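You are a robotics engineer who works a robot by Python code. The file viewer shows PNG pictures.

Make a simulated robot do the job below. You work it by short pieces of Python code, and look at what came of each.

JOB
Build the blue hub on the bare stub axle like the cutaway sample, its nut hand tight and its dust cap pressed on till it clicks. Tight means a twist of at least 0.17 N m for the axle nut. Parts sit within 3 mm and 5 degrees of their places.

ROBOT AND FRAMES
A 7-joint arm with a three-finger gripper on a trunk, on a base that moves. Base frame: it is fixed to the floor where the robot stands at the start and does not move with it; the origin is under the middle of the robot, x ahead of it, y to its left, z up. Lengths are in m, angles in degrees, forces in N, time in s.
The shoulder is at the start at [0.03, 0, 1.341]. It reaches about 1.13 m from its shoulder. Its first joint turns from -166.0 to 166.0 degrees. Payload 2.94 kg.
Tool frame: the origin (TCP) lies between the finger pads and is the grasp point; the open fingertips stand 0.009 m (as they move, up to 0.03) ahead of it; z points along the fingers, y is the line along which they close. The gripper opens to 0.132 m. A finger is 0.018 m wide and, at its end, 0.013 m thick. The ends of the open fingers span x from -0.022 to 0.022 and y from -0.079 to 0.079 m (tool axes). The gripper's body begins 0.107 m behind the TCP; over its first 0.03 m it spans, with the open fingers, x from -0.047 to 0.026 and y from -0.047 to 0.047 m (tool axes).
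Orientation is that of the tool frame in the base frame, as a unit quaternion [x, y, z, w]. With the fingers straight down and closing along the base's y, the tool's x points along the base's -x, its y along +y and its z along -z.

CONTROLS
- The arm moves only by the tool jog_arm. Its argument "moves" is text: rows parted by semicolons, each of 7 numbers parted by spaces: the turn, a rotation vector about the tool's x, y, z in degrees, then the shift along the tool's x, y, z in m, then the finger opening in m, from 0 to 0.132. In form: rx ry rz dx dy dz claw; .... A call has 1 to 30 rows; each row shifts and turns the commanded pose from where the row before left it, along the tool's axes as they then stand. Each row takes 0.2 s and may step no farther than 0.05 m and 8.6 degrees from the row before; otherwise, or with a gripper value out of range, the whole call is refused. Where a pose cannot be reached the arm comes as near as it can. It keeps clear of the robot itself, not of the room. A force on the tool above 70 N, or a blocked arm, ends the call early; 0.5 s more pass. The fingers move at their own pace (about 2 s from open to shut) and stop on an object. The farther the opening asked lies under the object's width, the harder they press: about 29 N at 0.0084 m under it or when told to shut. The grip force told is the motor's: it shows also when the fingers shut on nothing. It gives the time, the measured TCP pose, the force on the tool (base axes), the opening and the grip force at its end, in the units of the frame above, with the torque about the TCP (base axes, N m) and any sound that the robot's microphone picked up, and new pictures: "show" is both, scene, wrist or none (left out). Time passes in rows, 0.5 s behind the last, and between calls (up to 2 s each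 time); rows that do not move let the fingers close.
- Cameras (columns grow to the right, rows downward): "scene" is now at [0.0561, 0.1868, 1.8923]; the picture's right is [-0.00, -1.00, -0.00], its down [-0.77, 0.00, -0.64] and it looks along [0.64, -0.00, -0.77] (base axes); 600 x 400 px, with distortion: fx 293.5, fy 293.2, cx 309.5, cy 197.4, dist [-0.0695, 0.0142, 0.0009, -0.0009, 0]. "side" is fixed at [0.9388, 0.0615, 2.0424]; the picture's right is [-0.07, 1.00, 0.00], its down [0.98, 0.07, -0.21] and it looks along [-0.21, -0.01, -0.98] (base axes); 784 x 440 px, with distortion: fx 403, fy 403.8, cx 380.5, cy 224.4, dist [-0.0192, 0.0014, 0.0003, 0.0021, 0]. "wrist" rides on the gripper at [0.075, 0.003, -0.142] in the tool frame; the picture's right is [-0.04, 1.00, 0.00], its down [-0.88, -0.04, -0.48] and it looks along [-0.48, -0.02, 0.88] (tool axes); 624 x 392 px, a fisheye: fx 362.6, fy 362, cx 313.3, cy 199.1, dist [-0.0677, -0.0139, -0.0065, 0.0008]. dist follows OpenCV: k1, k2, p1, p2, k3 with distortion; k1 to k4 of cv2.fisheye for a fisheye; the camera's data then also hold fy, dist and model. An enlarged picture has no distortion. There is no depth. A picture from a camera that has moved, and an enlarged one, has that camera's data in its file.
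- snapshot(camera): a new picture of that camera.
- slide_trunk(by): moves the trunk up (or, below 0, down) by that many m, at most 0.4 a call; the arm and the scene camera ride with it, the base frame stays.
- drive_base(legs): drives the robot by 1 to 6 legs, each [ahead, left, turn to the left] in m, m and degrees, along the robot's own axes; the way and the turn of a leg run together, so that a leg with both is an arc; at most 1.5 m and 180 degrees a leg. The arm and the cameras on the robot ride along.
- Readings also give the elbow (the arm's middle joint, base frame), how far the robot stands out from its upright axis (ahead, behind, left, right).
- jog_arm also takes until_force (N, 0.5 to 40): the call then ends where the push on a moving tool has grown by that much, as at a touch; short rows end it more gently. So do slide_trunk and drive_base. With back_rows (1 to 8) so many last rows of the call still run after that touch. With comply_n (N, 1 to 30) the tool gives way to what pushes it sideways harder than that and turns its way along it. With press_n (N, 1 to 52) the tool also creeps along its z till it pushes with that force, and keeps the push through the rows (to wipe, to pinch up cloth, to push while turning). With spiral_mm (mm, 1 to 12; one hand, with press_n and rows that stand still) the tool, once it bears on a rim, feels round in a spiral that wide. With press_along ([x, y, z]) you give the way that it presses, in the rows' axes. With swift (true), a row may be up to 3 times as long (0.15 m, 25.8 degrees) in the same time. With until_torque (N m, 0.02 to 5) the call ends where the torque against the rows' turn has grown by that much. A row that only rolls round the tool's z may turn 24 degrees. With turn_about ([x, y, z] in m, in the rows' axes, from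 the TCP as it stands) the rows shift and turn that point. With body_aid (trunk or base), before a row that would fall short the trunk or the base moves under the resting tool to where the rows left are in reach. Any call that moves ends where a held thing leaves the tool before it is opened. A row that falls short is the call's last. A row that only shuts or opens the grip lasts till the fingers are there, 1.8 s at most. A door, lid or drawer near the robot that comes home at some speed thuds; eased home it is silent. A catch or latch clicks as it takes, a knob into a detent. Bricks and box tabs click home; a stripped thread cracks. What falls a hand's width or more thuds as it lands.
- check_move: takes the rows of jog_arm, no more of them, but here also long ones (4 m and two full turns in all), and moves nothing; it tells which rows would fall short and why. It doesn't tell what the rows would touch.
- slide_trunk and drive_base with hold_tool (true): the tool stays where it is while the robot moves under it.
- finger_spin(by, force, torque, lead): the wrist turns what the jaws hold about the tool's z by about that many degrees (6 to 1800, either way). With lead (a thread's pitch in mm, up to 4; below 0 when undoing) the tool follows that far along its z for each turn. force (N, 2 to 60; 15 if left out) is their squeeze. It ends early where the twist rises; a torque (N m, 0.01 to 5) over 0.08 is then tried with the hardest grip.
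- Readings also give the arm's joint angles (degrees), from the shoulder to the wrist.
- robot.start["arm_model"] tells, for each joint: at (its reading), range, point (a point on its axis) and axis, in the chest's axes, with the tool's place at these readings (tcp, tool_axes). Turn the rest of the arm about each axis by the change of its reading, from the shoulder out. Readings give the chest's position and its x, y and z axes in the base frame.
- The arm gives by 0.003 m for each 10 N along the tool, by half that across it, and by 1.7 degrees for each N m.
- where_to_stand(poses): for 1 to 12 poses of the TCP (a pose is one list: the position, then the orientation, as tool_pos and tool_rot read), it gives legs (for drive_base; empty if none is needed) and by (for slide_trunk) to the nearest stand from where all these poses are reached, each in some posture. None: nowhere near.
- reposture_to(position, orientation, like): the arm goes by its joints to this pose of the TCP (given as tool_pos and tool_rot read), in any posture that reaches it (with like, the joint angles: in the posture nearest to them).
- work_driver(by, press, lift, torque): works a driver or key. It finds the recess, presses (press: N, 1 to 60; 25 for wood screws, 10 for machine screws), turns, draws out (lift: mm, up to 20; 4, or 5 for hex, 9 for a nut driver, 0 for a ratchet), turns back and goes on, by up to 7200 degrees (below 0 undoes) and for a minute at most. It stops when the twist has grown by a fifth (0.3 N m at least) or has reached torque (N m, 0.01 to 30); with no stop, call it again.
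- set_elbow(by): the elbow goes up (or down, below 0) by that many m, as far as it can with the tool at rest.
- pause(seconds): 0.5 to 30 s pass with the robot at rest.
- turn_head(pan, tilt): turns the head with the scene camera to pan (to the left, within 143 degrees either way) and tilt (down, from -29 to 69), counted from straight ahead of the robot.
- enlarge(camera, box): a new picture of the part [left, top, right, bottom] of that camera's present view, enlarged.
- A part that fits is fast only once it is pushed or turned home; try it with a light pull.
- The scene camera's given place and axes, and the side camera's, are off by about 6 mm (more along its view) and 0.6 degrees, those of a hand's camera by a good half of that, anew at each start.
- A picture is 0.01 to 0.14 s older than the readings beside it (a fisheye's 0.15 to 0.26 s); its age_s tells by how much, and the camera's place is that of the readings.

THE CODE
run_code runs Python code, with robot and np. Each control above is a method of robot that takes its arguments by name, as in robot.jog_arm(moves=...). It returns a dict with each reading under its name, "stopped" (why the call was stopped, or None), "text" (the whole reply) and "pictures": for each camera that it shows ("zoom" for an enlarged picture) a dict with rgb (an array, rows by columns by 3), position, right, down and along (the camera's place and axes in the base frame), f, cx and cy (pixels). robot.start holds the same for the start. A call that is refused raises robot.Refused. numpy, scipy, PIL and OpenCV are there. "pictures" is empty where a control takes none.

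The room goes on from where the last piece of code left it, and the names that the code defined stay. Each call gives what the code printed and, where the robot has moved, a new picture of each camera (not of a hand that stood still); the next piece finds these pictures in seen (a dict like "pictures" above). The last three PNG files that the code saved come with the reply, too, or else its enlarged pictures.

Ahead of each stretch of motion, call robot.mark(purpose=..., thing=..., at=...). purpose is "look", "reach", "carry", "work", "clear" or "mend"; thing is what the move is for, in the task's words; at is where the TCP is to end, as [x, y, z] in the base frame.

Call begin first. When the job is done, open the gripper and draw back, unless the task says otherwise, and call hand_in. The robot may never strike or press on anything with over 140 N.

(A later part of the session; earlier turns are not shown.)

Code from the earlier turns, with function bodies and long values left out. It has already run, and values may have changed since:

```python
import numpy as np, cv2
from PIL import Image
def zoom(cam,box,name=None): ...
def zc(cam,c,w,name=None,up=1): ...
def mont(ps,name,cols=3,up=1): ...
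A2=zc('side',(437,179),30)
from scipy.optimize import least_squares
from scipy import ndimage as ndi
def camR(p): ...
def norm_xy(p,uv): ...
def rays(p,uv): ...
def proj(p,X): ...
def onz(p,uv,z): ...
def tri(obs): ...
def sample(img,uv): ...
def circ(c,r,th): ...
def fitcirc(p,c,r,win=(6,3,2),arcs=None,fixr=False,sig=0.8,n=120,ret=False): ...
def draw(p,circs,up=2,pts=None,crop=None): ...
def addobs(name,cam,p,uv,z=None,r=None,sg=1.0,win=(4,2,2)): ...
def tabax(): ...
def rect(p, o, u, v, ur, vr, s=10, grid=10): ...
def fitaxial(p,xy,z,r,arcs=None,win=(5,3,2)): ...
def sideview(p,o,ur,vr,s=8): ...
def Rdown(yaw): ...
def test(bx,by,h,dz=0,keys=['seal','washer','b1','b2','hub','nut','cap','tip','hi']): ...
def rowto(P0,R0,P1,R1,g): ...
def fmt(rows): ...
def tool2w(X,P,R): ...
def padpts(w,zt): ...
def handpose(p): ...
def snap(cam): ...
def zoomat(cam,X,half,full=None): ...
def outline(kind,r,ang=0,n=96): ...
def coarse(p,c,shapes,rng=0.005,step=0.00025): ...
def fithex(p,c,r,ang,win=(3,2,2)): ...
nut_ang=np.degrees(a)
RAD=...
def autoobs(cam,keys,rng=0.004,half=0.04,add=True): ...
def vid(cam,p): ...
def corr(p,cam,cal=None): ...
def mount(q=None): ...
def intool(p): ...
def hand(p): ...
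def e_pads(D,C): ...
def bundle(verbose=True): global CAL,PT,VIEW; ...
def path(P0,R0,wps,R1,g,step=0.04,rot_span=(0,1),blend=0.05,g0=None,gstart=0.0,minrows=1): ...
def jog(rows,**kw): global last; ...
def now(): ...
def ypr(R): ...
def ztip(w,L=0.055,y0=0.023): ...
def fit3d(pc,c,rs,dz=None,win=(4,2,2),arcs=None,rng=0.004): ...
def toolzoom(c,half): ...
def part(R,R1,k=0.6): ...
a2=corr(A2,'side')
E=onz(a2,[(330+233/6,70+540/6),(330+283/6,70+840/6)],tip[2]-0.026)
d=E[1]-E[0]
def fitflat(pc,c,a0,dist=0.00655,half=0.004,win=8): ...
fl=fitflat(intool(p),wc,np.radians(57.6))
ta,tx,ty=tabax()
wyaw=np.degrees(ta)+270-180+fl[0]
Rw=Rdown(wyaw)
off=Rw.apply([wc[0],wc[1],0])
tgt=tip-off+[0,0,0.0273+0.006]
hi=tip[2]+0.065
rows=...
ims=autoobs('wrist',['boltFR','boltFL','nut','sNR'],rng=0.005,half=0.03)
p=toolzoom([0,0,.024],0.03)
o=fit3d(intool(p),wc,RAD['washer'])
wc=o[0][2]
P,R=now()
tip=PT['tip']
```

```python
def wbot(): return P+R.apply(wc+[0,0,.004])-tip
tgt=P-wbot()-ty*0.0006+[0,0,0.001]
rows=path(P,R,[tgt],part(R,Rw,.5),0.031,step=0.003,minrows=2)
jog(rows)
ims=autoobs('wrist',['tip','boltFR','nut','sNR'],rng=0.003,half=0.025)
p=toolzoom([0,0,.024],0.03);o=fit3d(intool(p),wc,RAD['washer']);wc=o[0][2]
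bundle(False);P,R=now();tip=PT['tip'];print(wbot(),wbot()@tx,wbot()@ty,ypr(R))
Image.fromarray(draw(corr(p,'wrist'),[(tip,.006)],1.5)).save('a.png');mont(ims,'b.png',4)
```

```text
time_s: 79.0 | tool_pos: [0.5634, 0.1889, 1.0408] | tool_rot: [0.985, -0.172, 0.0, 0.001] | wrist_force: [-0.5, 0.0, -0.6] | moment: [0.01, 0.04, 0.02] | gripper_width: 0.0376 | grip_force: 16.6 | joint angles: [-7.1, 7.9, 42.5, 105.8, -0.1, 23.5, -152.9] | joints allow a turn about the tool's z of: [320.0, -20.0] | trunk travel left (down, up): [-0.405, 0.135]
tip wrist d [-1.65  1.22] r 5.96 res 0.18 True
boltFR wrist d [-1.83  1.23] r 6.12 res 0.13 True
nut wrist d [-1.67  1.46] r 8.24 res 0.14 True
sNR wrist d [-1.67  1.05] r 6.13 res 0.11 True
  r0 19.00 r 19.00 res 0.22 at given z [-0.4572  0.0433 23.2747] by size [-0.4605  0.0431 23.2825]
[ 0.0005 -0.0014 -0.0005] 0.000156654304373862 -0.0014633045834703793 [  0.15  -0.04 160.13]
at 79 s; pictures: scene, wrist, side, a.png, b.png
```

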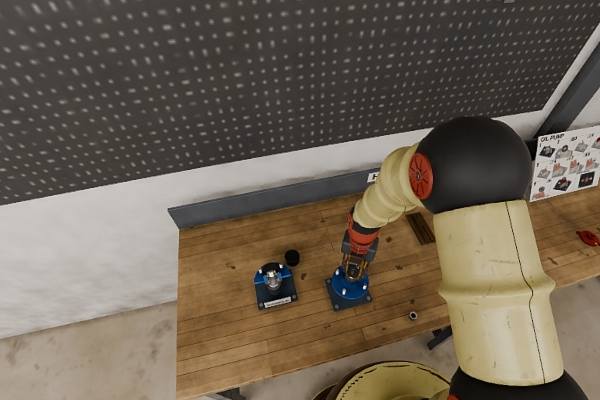

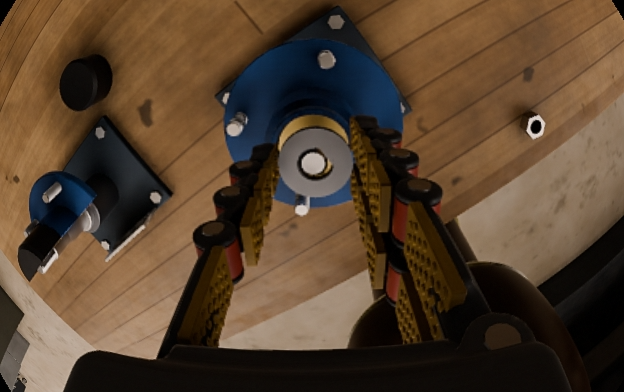

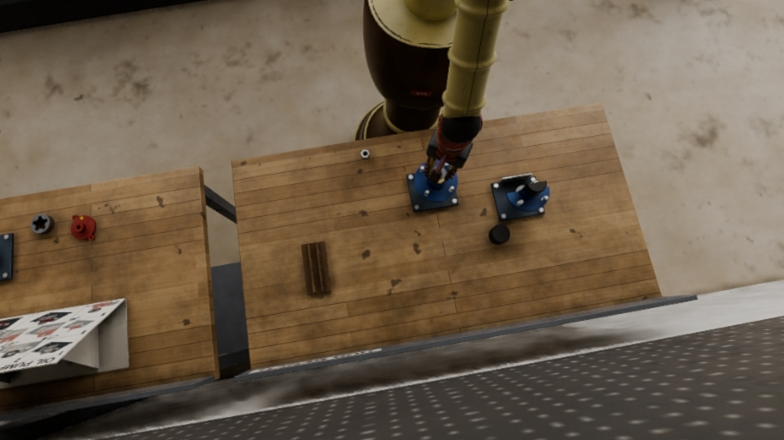

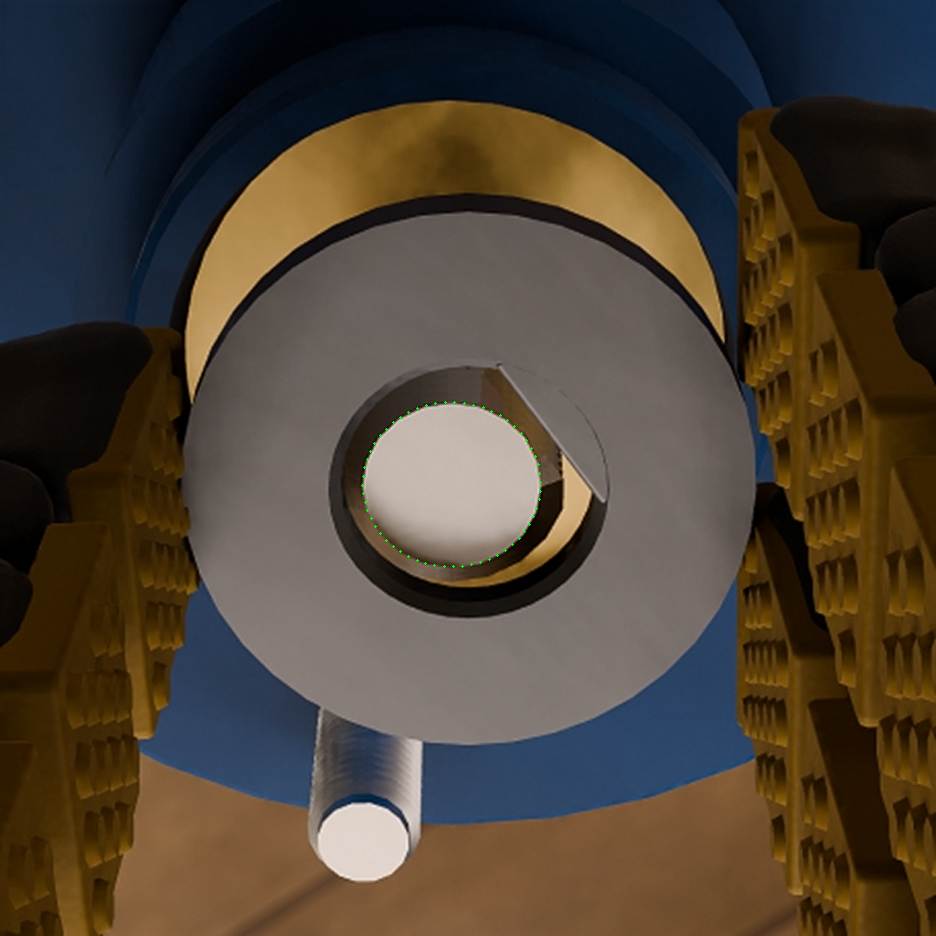

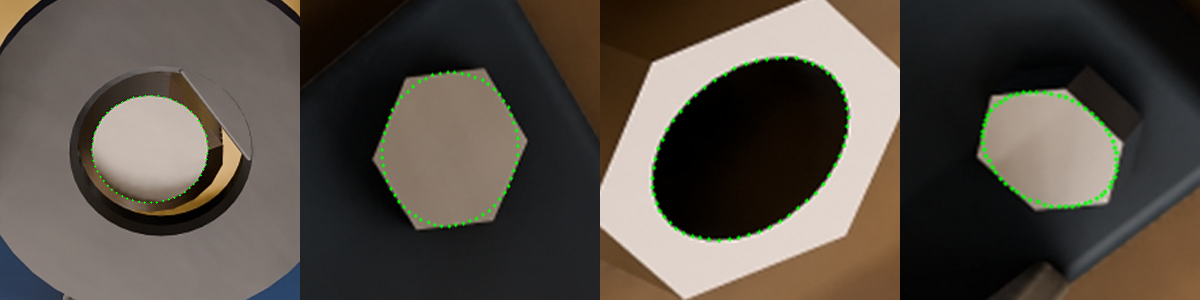

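```python
mid=P+ty*0.0012-tx*0.00015-[0,0,0.0012];tgt=np.r_[mid[:2],tip[2]+0.0104]
rows=path(P,R,[mid,tgt],R,0.031,step=0.0025,blend=0.001)
jog(rows,until_force=5,comply_n=2)
ims=autoobs('wrist',['tip','boltFR','nut','sNR'],rng=0.003,half=0.025)
p=toolzoom([0,0,.024],0.03);o=fit3d(intool(p),wc,RAD['washer']);wc=o[0][2]
bundle(False);P,R=now();tip=PT['tip'];print(wbot(),P-tip,ypr(R))
Image.fromarray(draw(corr(p,'wrist'),[(tip,.006)],1.5)).save('a.png')
```

```text
time_s: 81.1 | tool_pos: [0.5643, 0.1915, 1.0243] | tool_rot: [0.985, -0.172, 0.0, 0.001] | wrist_force: [1.0, 0.4, -0.9] | moment: [0.02, -0.02, -0.02] | gripper_width: 0.0376 | grip_force: 16.3 | joint angles: [-7.3, 9.5, 43.5, 105.0, -0.1, 21.7, -152.7] | joints allow a turn about the tool's z of: [320.0, -20.0] | trunk travel left (down, up): [-0.405, 0.135]
tip wrist d [-0.46 -0.77] r 5.94 res 0.14 True
boltFR wrist d [-0.64 -0.62] r 6.11 res 0.13 True
nut wrist d [-0.09 -0.31] r 8.23 res 0.16 True
sNR wrist d [-0.58 -1.27] r 6.12 res 0.12 True
  r0 19.00 r 19.00 res 0.23 at given z [-0.3638  0.0963 23.2825] by size [-0.3493  0.0969 23.2483]
[-0.0002 -0.0001 -0.0154] [ 0.0002 -0.0001  0.0118] [  0.13  -0.01 160.15]
at 81 s; pictures: scene, wrist, side, a.png
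```

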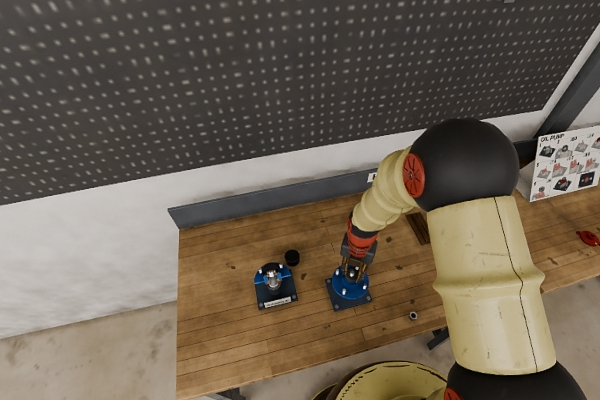

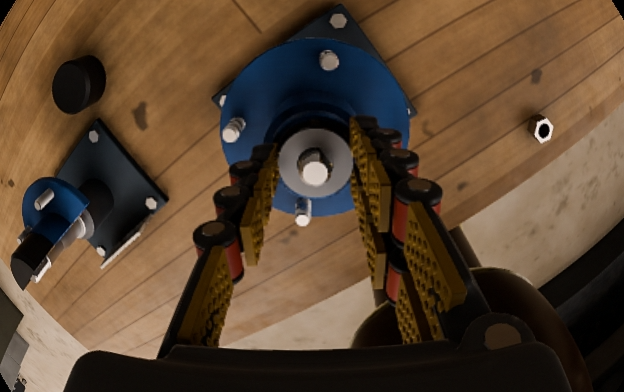

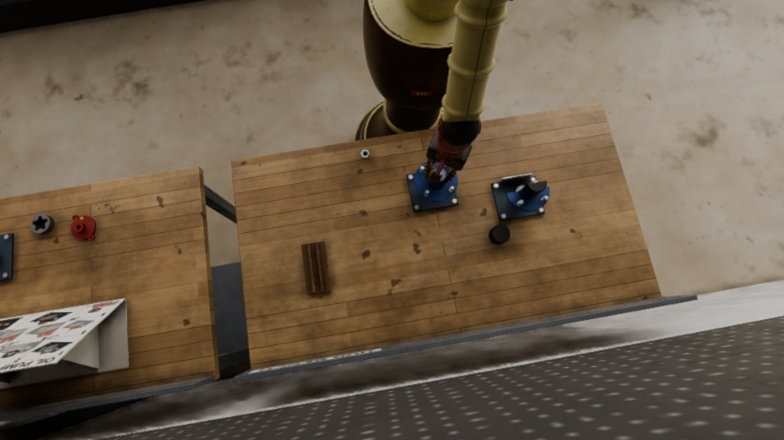

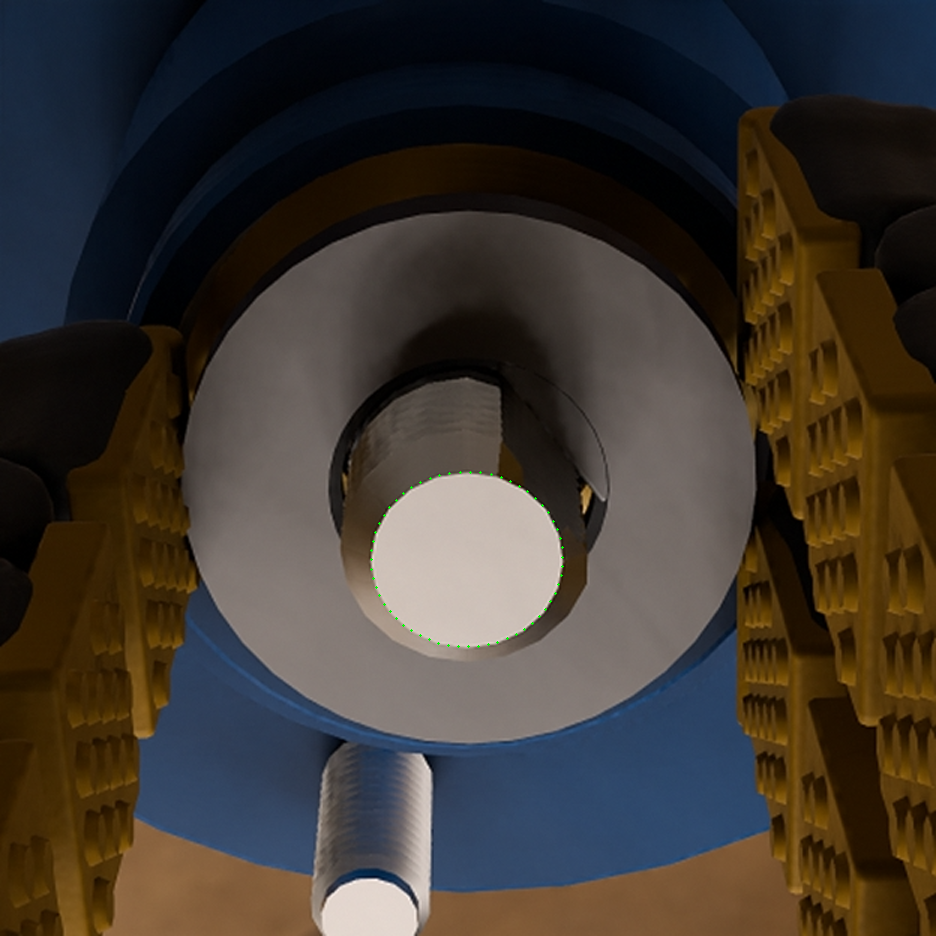

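```python
robot.mark(purpose='clear',thing='washer',at=[float(v) for v in tip+[0,0,0.06]])
jog([[0,0,0,0,0,0,0.046]])
ims=autoobs('wrist',['tip','boltFR','nut','sNR'],rng=0.003,half=0.025)
bundle(False);P,R=now();tip=PT['tip'];print(P-tip,ypr(R))
p=toolzoom([0,0,.028],0.035);pc=corr(p,'wrist');o=fit3d(pc,tip-[0,0,.0205],RAD['washer'],rng=0.0012);print(o[0][2]-tip)
Image.fromarray(draw(pc,[(tip-[0,0,.0204],.019)],1.5)).save('a.png')
ps=corr(zoomat('scene',tip-[0,0,.02],0.03),'scene')
Image.fromarray(draw(ps,[],1.5)).save('b.png')
```

```text
time_s: 81.9 | tool_pos: [0.5644, 0.1915, 1.0238] | tool_rot: [0.985, -0.171, 0.0, 0.002] | wrist_force: [-0.7, -0.2, -0.4] | mean force: [0.27, -0.01, -0.28] | moment: [0.0, 0.01, 0.0] | gripper_width: 0.0454 | grip_force: 0.0 | joint angles: [-7.3, 9.6, 43.5, 104.9, -0.2, 21.7, -152.5] | joints allow a turn about the tool's z of: [320.0, -20.0] | trunk travel left (down, up): [-0.405, 0.135]
tip wrist d [ 0.   -0.65] r 5.99 res 0.17 True
boltFR wrist d [ 0.24 -0.83] r 6.13 res 0.15 True
nut wrist d [ 0.01 -0.88] r 8.25 res 0.17 True
sNR wrist d [ 0.39 -0.57] r 6.13 res 0.11 True
[-0.0003  0.      0.0104] [  0.2    0.01 160.11]
  r0 19.00 r 19.01 res 0.16 at given z [562.4367 190.5193 994.3108] by size [562.4752 190.5038 994.4128]
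[-0.0002 -0.     -0.0204]
at 82 s; pictures: scene, wrist, side, a.png, b.png
```

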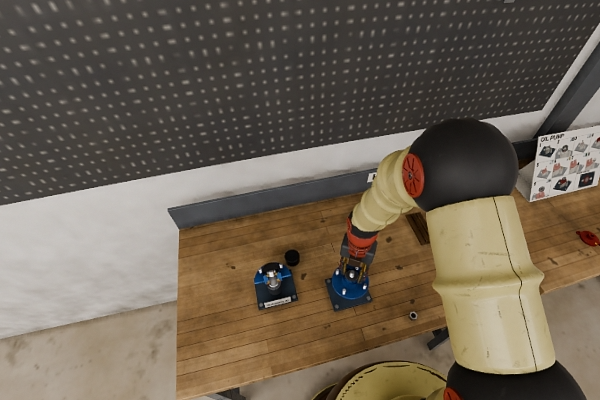

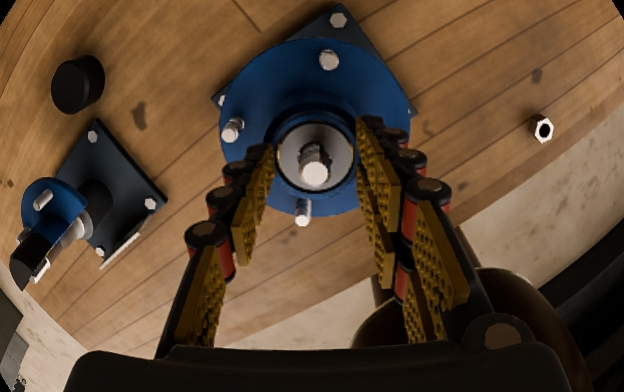

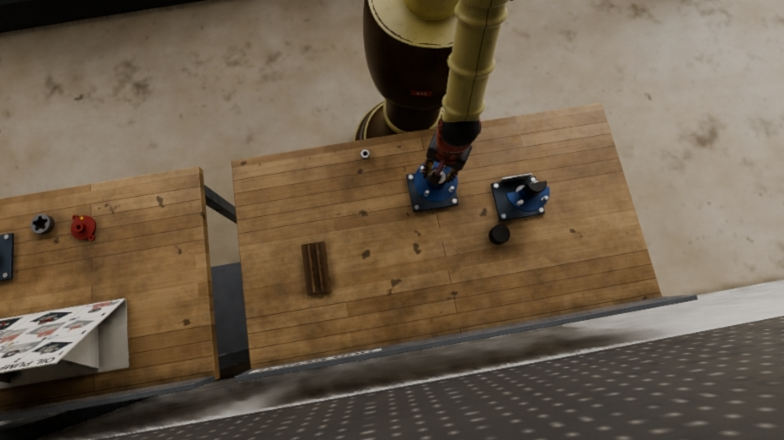

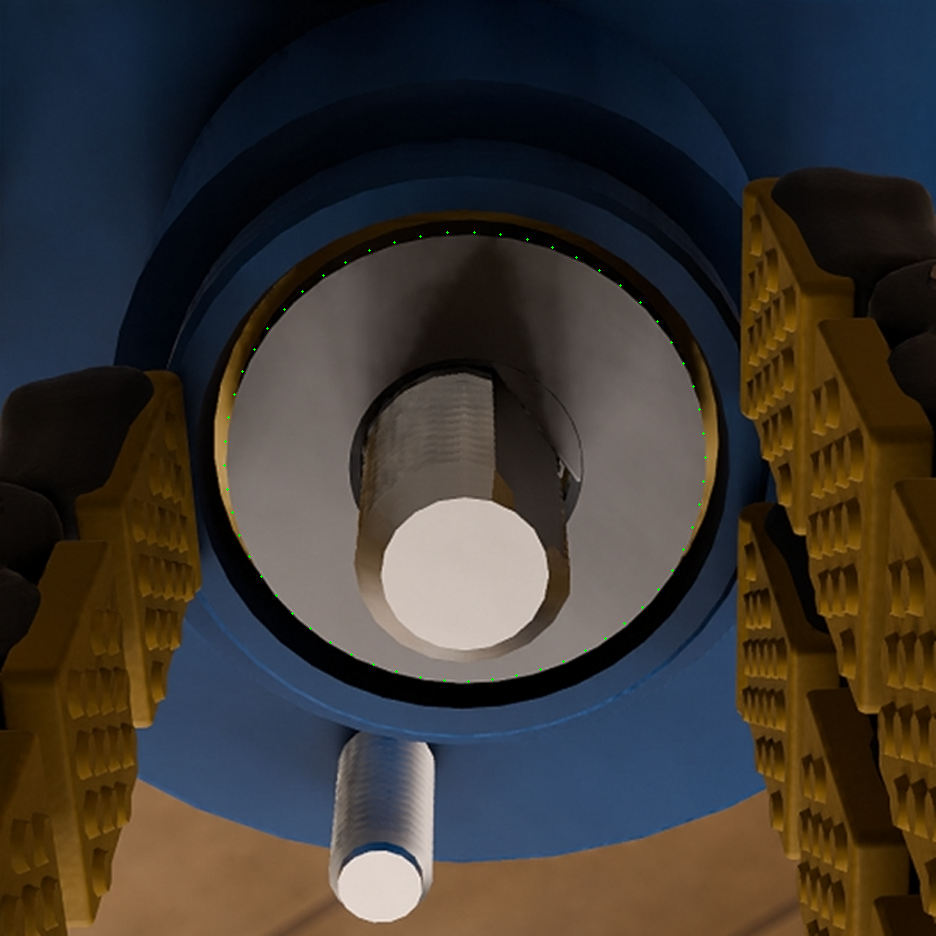

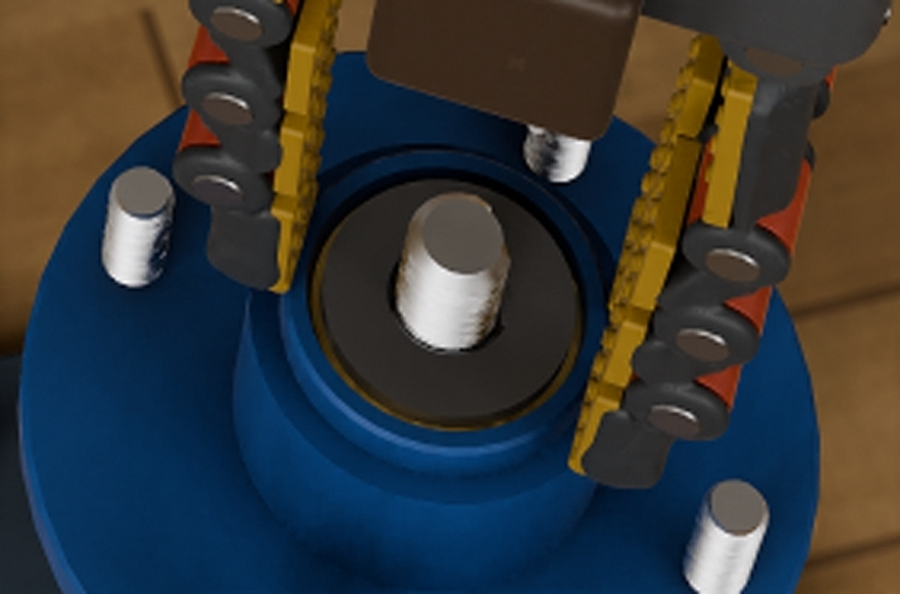

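```python
hi=tip[2]+0.055
tgt=PT['nut']+[0,0,0.052]
robot.mark(purpose='reach',thing='axle nut',at=[float(v) for v in PT['nut']+[0,0,0.0164]])
nyaw=nut_ang+90
rows=path(P,R,[np.r_[P[:2],hi+0.005],tgt+[0,0,0.10],tgt],Rdown(nyaw),0.046,step=0.04,blend=0.03,rot_span=(0.1,0.95))
chk=robot.check_move(moves=fmt(np.vstack([rows,[0,0,0,0,0,0.036,.04]])))['text'];print(len(rows),chk)
assert 'every row' in chk
jog(rows);P,R=now();print(P-tgt,ypr(R))
RAD['nut']=[.00824]
ims=autoobs('wrist',['nut'],rng=0.005,half=0.03)
bundle(False);P,R=now();print(P-PT['nut'])
p=zoomat('wrist',PT['nut'],0.035);pc=corr(p,'wrist');o=fit3d(pc,PT['nut'],RAD['nut'])
c,rr,a,res=fithex(pc,o[0][0],.0121,np.radians(nut_ang));print(c,rr,np.degrees(a),res)
Image.fromarray(draw(pc,[(a,b) for a,b,_ in o],1.5)).save('a.png')
```

```text
12 every row is in reach
time_s: 85.5 | tool_pos: [0.4672, -0.0215, 0.931] | tool_rot: [0.73, -0.683, -0.001, -0.002] | wrist_force: [0.6, 0.2, -0.4] | moment: [-0.03, 0.02, 0.03] | gripper_width: 0.0454 | grip_force: 0.0 | joint angles: [24.9, 14.4, 52.9, 106.0, 2.8, 6.5, -121.6] | joints allow a turn about the tool's z of: [360.0, -50.0] | trunk travel left (down, up): [-0.405, 0.135]
[0.001  0.0014 0.0021] [-0.19 -0.24 93.88]
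nut wrist d [0.9  0.75] r 8.27 res 0.22 True
[0.0002 0.0007 0.0538]
  r0 8.24 r 8.27 res 0.19 at given z [465.1917 -20.9856 876.9961] by size [465.1973 -21.2576 877.7523]
[ 0.4652 -0.021   0.877 ] 0.012009825935904316 3.4883625692579603 0.17326766509874084
at 86 s; pictures: scene, wrist, side, a.png
```

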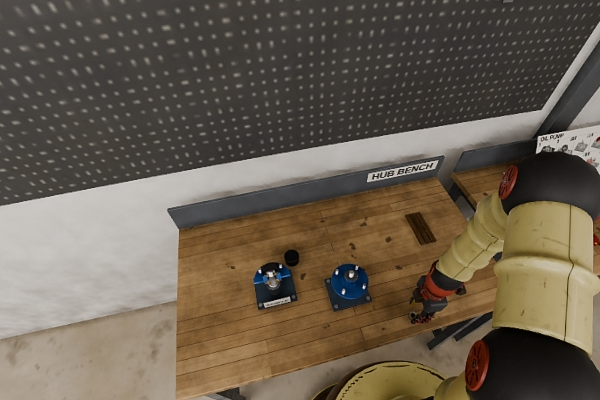

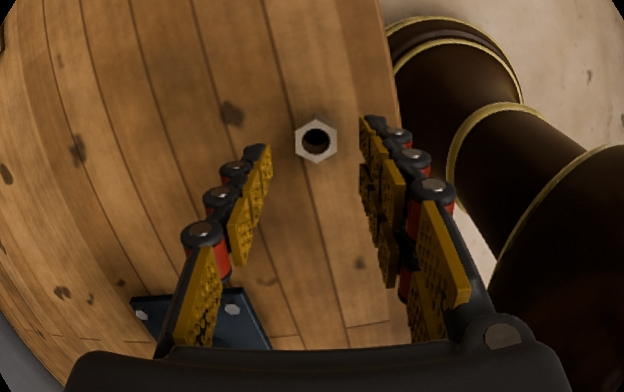

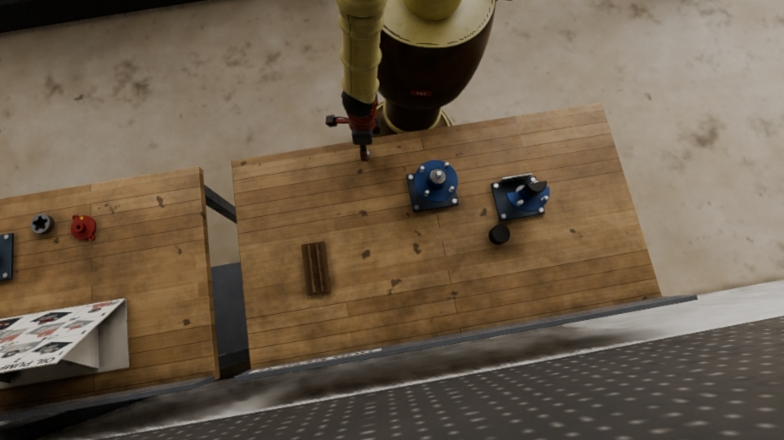

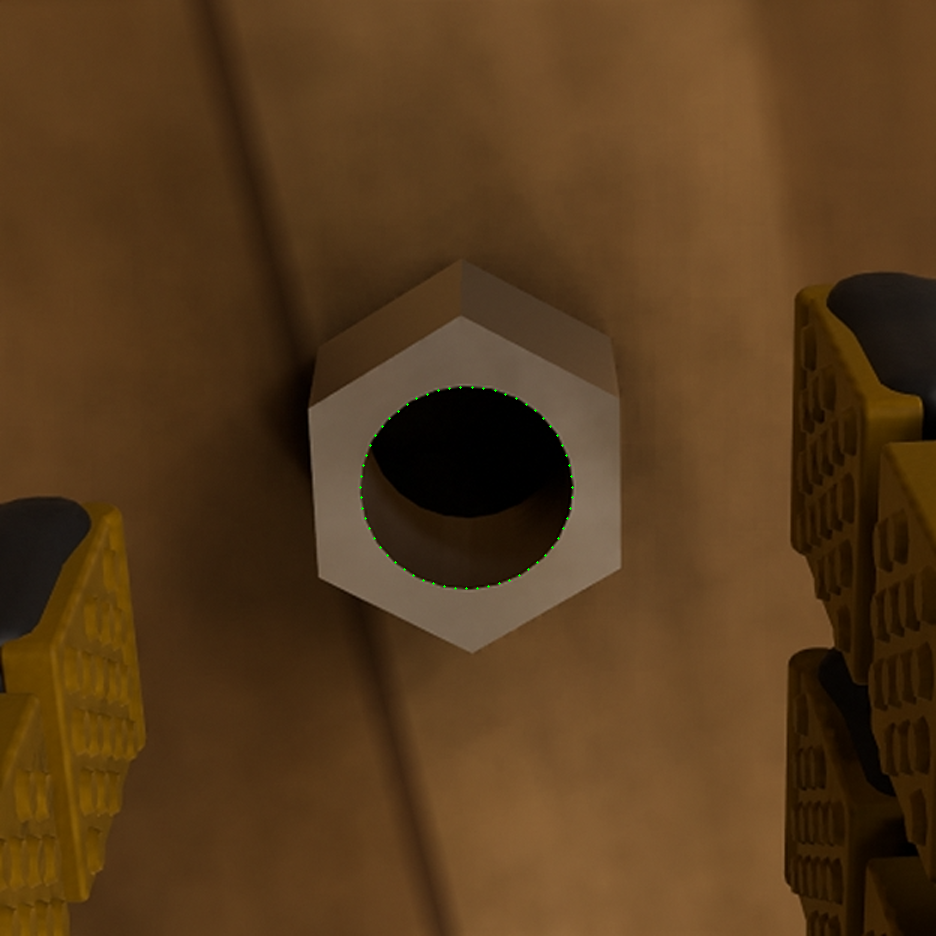

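```python
RAD['nut']=[.00826]
tgt=PT['nut']+[0,0,0.0164]
rows=path(P,R,[tgt+[0,0,0.001]],part(R,Rdown(93.5),.6),0.036,step=0.018)
jog(rows)
def nutintool(c0,ang=np.radians(30),rng=0.004):
    p=toolzoom(c0,0.03);pt=intool(p);c,_=coarse(pt,np.array(c0,float),[outline('hex',.012,ang),outline('c',.00826)],rng,.0002)
    c,rr,a,res=fithex(pt,c,.012,ang,(6,3,2));X=pt['position']+(c-pt['position'])*.012/rr
    print('nut in tool',X*1000,np.degrees(a),res);return X,p
nc,p=nutintool([0,0,.0174])
d=np.r_[nc[:2]*0.8,nc[2]-0.0164];assert np.abs(d).max()<0.004
jog([np.r_[0,0,0,d,0.036],[0,0,0,0,0,0,0.016]])
P,R=now();R_n=R;print(P-tgt,ypr(R))
nc,p=nutintool([0,0,.0164])
Image.fromarray(draw(intool(p),[(nc,.00826)],1.5,padpts(last['gripper_width'],ztip(last['gripper_width'])))).save('a.png')
```

```text
time_s: 86.7 | tool_pos: [0.4689, -0.024, 0.8913] | tool_rot: [0.728, -0.686, -0.001, -0.001] | wrist_force: [0.2, 0.6, -0.1] | moment: [0.0, -0.01, -0.01] | gripper_width: 0.0357 | grip_force: 0.0 | joint angles: [25.1, 19.3, 55.4, 101.5, 4.3, 3.7, -122.7] | joints allow a turn about the tool's z of: [360.0, -210.0] | trunk travel left (down, up): [-0.405, 0.135]
nut in tool [-0.4836  0.9224 16.4792] 29.968114029325296 0.1183146526688671
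time_s: 87.8 | tool_pos: [0.4655, -0.0216, 0.8911] | tool_rot: [0.728, -0.686, -0.002, 0.0] | wrist_force: [0.2, 0.6, 1.2] | moment: [0.0, 0.0, -0.03] | gripper_width: 0.024 | grip_force: 22.5 | joint angles: [25.0, 19.4, 55.3, 101.7, 3.9, 3.5, -122.2] | joints allow a turn about the tool's z of: [360.0, -210.0] | trunk travel left (down, up): [-0.405, 0.135]
[ 0.      0.0003 -0.0003] [ 0.02 -0.26 93.35]
nut in tool [ 0.9653 -0.0978 15.1718] 30.035025982656904 0.19061362489423983
at 88 s; pictures: scene, wrist, side, a.png
```

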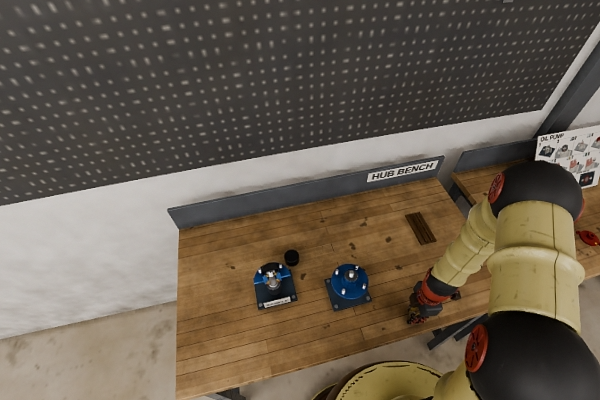

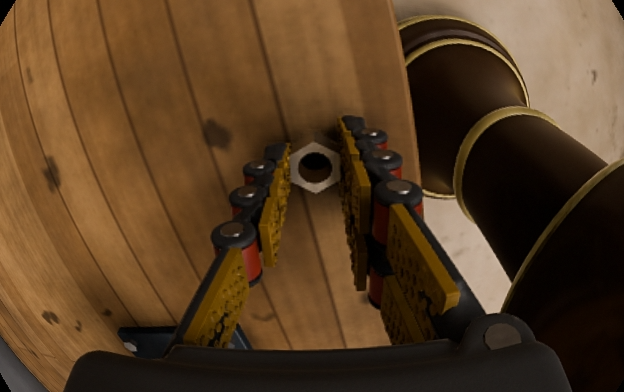

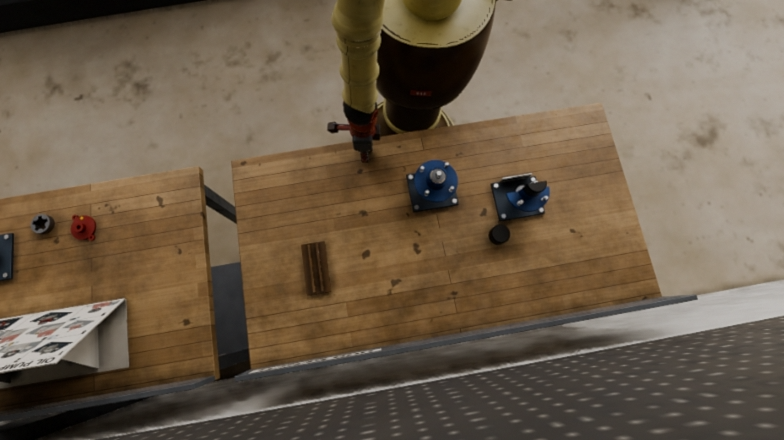

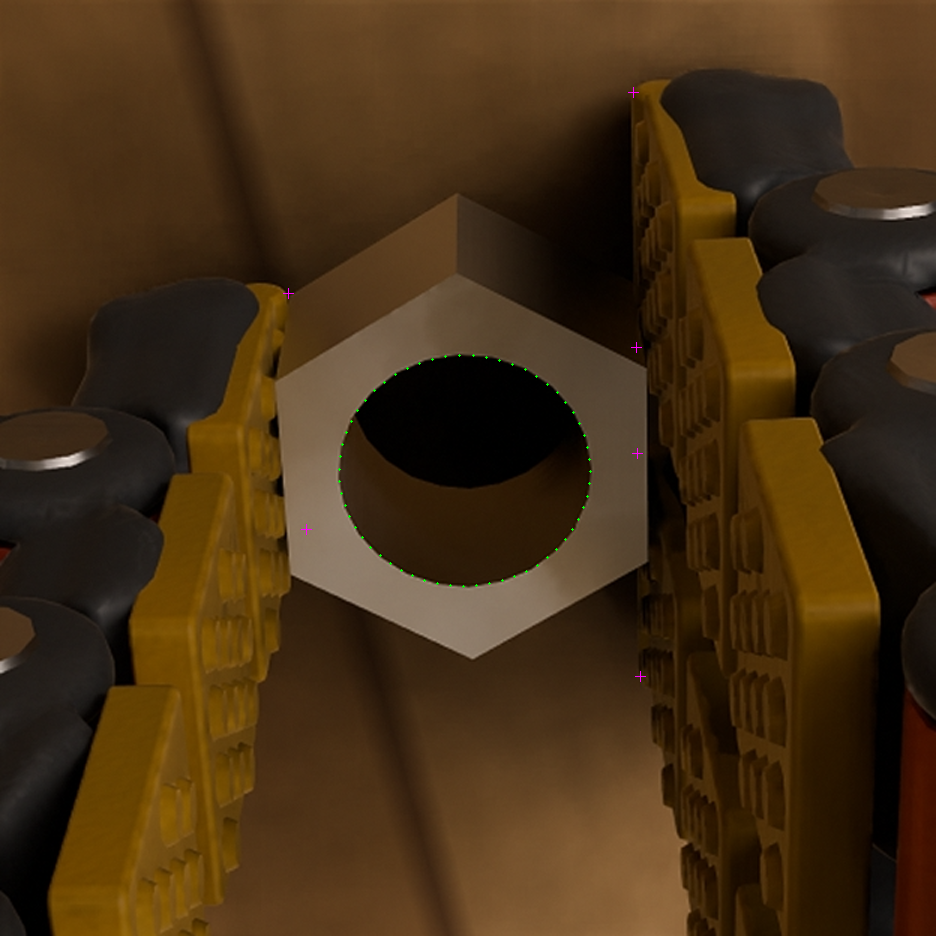

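```python
tip=PT['tip'];Rn=Rdown(150);off=Rn.apply([0.0008,0,0]);tgt=tip-off+[0,0,0.0322+0.006]
robot.mark(purpose='carry',thing='axle nut',at=[float(v) for v in tip+[0,0,0.029]])
hi=tip[2]+0.068
rows=path(P,R,[np.r_[P[:2],hi-0.03],np.r_[tip[:2]+(P[:2]-tip[:2])*0.5,hi],np.r_[tgt[:2],hi],tgt],Rn,0.016,step=0.038,blend=0.05,rot_span=(0.08,0.95))
print(len(rows),robot.check_move(moves=fmt(rows))['text'])
jog(rows);P,R=now();print(P-tgt,ypr(R))
ims=autoobs('wrist',['boltFR','boltFL','sNR','sNL'],rng=0.005,half=0.03)
nc,p=nutintool(nc)
bundle(False);P,R=now();tip=PT['tip']
def nbot(): return P+R.apply(nc+[0,0,.0167])-tip
print(nbot(),ypr(R))
Image.fromarray(draw(corr(p,'wrist'),[(tip,.006),(tip-[0,0,.0204],.019)],1.5)).save('a.png');mont(ims,'b.png',4)
```

```text
13 every row is in reach
time_s: 90.9 | tool_pos: [0.563, 0.1893, 1.0501] | tool_rot: [0.966, -0.257, 0.004, 0.0] | wrist_force: [-0.8, 0.1, -1.1] | moment: [0.02, -0.04, -0.05] | gripper_width: 0.024 | grip_force: 22.7 | joint angles: [-7.3, 6.7, 42.2, 106.5, -0.3, 24.0, -142.4] | joints allow a turn about the tool's z of: [310.0, -30.0] | trunk travel left (down, up): [-0.405, 0.135]
[-0.0016 -0.002  -0.0022] [ -0.13   0.27 150.04]
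boltFR wrist d [-1.12 -0.87] r 6.13 res 0.10 True
boltFL wrist d [-1.47 -0.32] r 6.16 res 0.61 False
sNR wrist d [-1.16 -0.3 ] r 6.16 res 0.14 True
sNL wrist d [-1.19  0.23] r 6.16 res 0.09 True
nut in tool [ 0.9355 -0.1516 15.3616] 30.150139307291617 0.18378523897673218
[-0.0003 -0.0011  0.0032] [ -0.13   0.28 150.06]
at 91 s; pictures: scene, wrist, side, a.png, b.png
```

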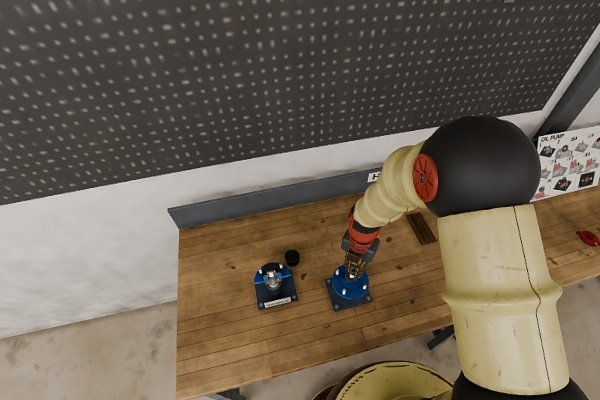

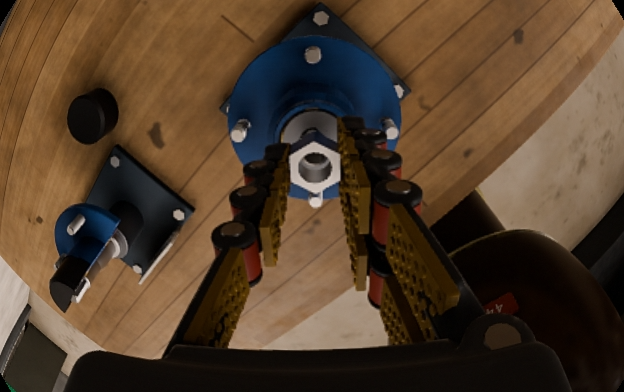

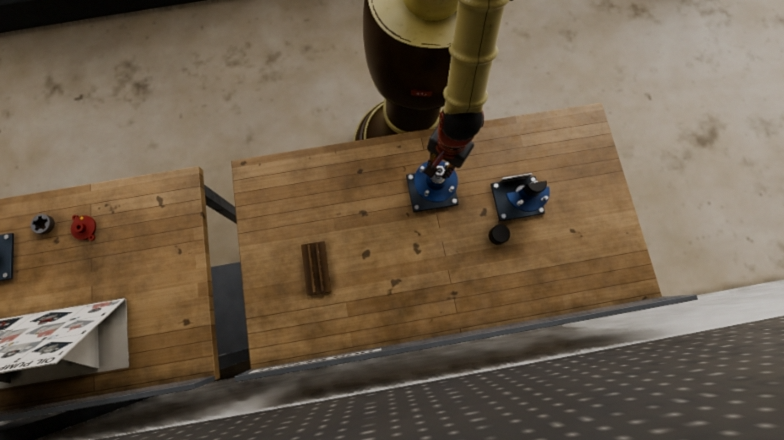

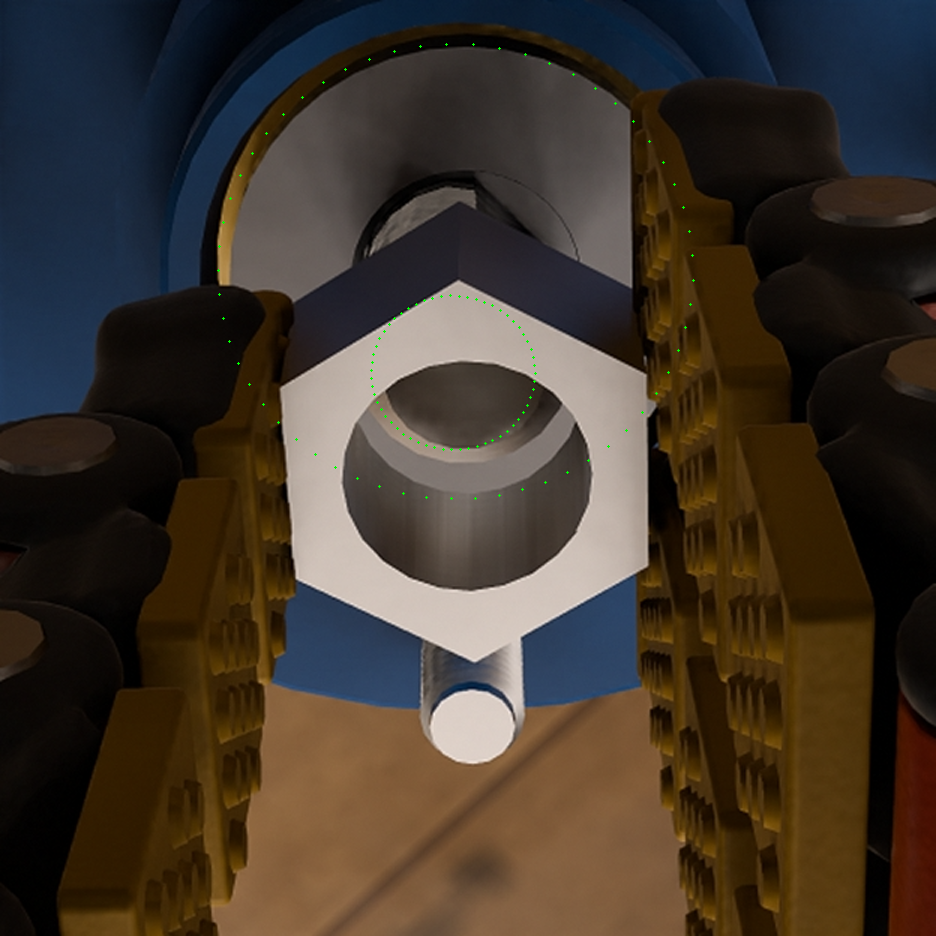

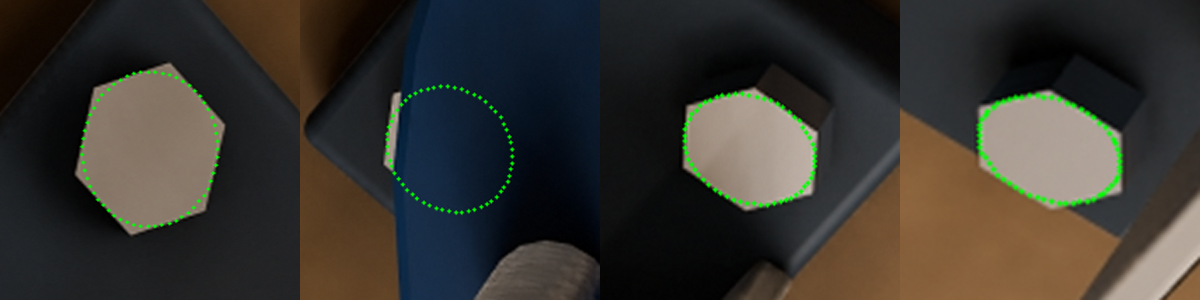

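```python
jog([[0,0,0,-0.0001,-0.00005,0.002,0.016]]*2+[[0,0,0,0,0,0.0012,0.016]]*7,until_force=4,comply_n=2)
ims=autoobs('wrist',['boltFR','boltNR','sNR','sNL'],rng=0.004,half=0.03)
nc,p=nutintool(nc)
bundle(False);P,R=now();tip=PT['tip'];print(nbot(),P-tip,ypr(R))
Image.fromarray(draw(corr(p,'wrist'),[(tip,.006),(tip-[0,0,.0204],.019)],1.5)).save('a.png');mont(ims,'b.png',4)
```

```text
time_s: 92.9 | tool_pos: [0.5635, 0.1906, 1.0367] | tool_rot: [0.966, -0.258, 0.002, 0.002] | wrist_force: [-0.5, 0.8, 0.2] | moment: [-0.03, 0.03, -0.01] | gripper_width: 0.024 | grip_force: 22.2 | joint angles: [-7.5, 8.2, 42.9, 105.6, -0.5, 23.0, -142.1] | joints allow a turn about the tool's z of: [310.0, -30.0] | trunk travel left (down, up): [-0.405, 0.135]
boltFR wrist d [0.05 1.71] r 6.11 res 0.09 True
boltNR wrist d [0.19 1.85] r 6.17 res 0.32 True
sNR wrist d [0.16 1.34] r 6.13 res 0.17 True
sNL wrist d [0.23 0.95] r 6.11 res 0.19 True
nut in tool [ 1.01   -0.1627 15.1646] 30.24148617455992 0.18699040800639657
[ 0.0003  0.0001 -0.0073] [-0.0007  0.0006  0.0246] [  0.17   0.16 150.08]
at 93 s; pictures: scene, wrist, side, a.png, b.png
```

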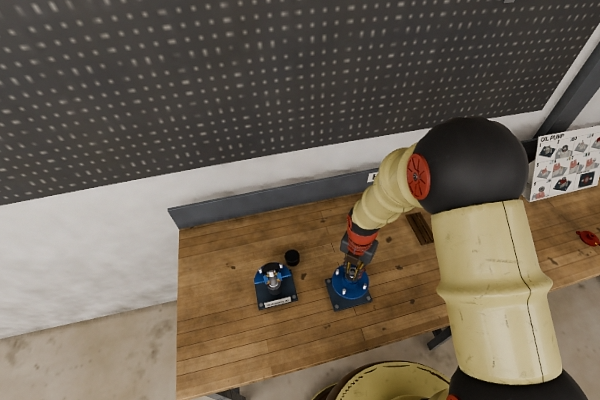

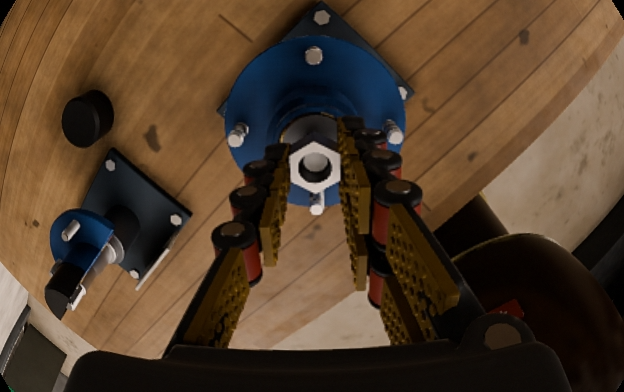

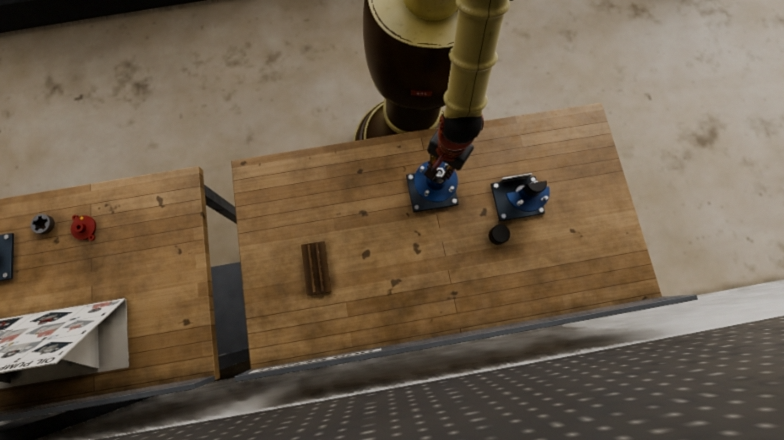

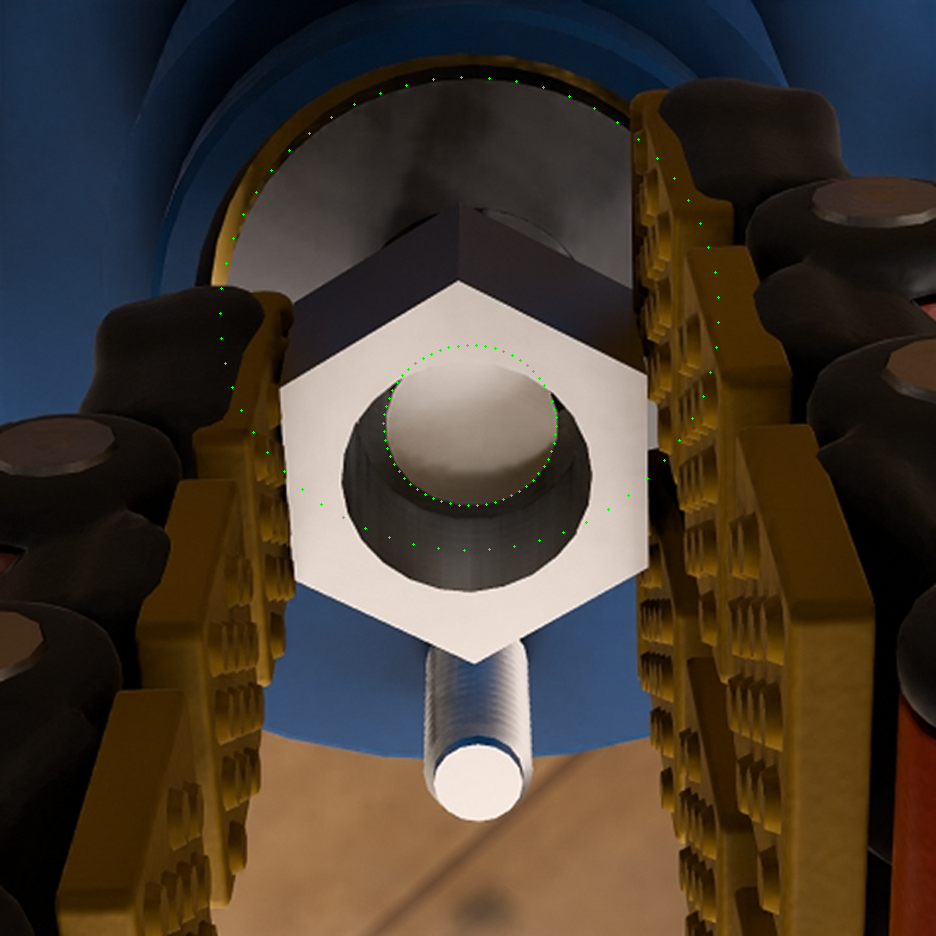

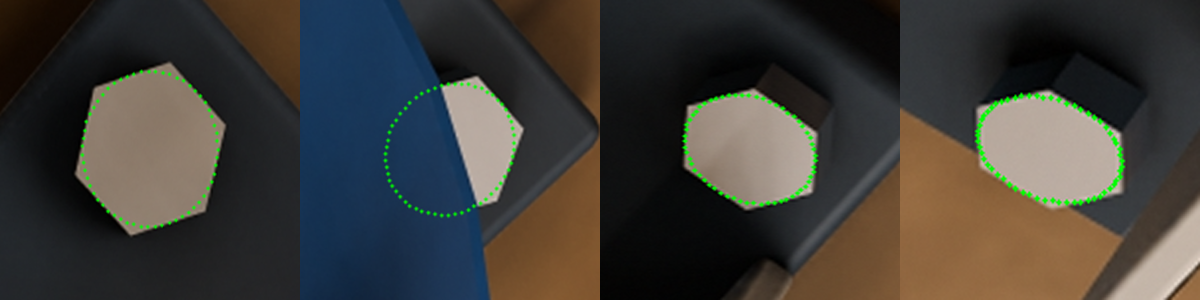

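```python
robot.mark(purpose='work',thing='axle nut',at=[float(v) for v in tip+[0,0,0.0115]])
try:
    jog([[0,0,20,0,0,0,0.016]]*9,press_n=4,until_torque=0.25,turn_about=[0.0009,-0.0001,0.0])
except robot.Refused as e:
    print('refused',e)
    jog([[0,0,180/21,0,0,0,0.016]]*21,press_n=4,until_torque=0.25,turn_about=[0.0009,-0.0001,0.0])
ims=autoobs('wrist',['boltNL','boltNR','sNR','sNL'],rng=0.004,half=0.03)
nc,p=nutintool(nc)
bundle(False);P,R=now();tip=PT['tip'];print(nbot(),P-tip,ypr(R))
Image.fromarray(draw(corr(p,'wrist'),[(tip,.006),(tip-[0,0,.0204],.019)],1.5)).save('a.png');mont(ims,'b.png',4)
```

```text
time_s: 95.3 | tool_pos: [0.5643, 0.1901, 1.0302] | tool_rot: [0.261, 0.965, -0.001, -0.001] | wrist_force: [-3.7, 4.3, 2.2] | moment: [0.09, 0.17, -0.01] | gripper_width: 0.024 | grip_force: 27.9 | joint angles: [-7.1, 8.7, 43.8, 104.4, 0.2, 23.0, 37.3] | joints allow a turn about the tool's z of: [130.0, -210.0] | trunk travel left (down, up): [-0.405, 0.135]
boltNL wrist d [2.36 4.47] r 6.12 res 0.11 True
boltNR wrist d [ 4.07 -3.53] r 6.22 res 0.70 False
sNR out
sNL out
nut in tool [ 1.1454 -0.1628 15.4507] 30.03655821512304 0.19684404152273427
[-0.0028 -0.0034 -0.0154] [-0.0017 -0.0039  0.0168] [ -0.05   0.08 -30.42]
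at 95 s; pictures: scene, wrist, side, a.png, b.png
```

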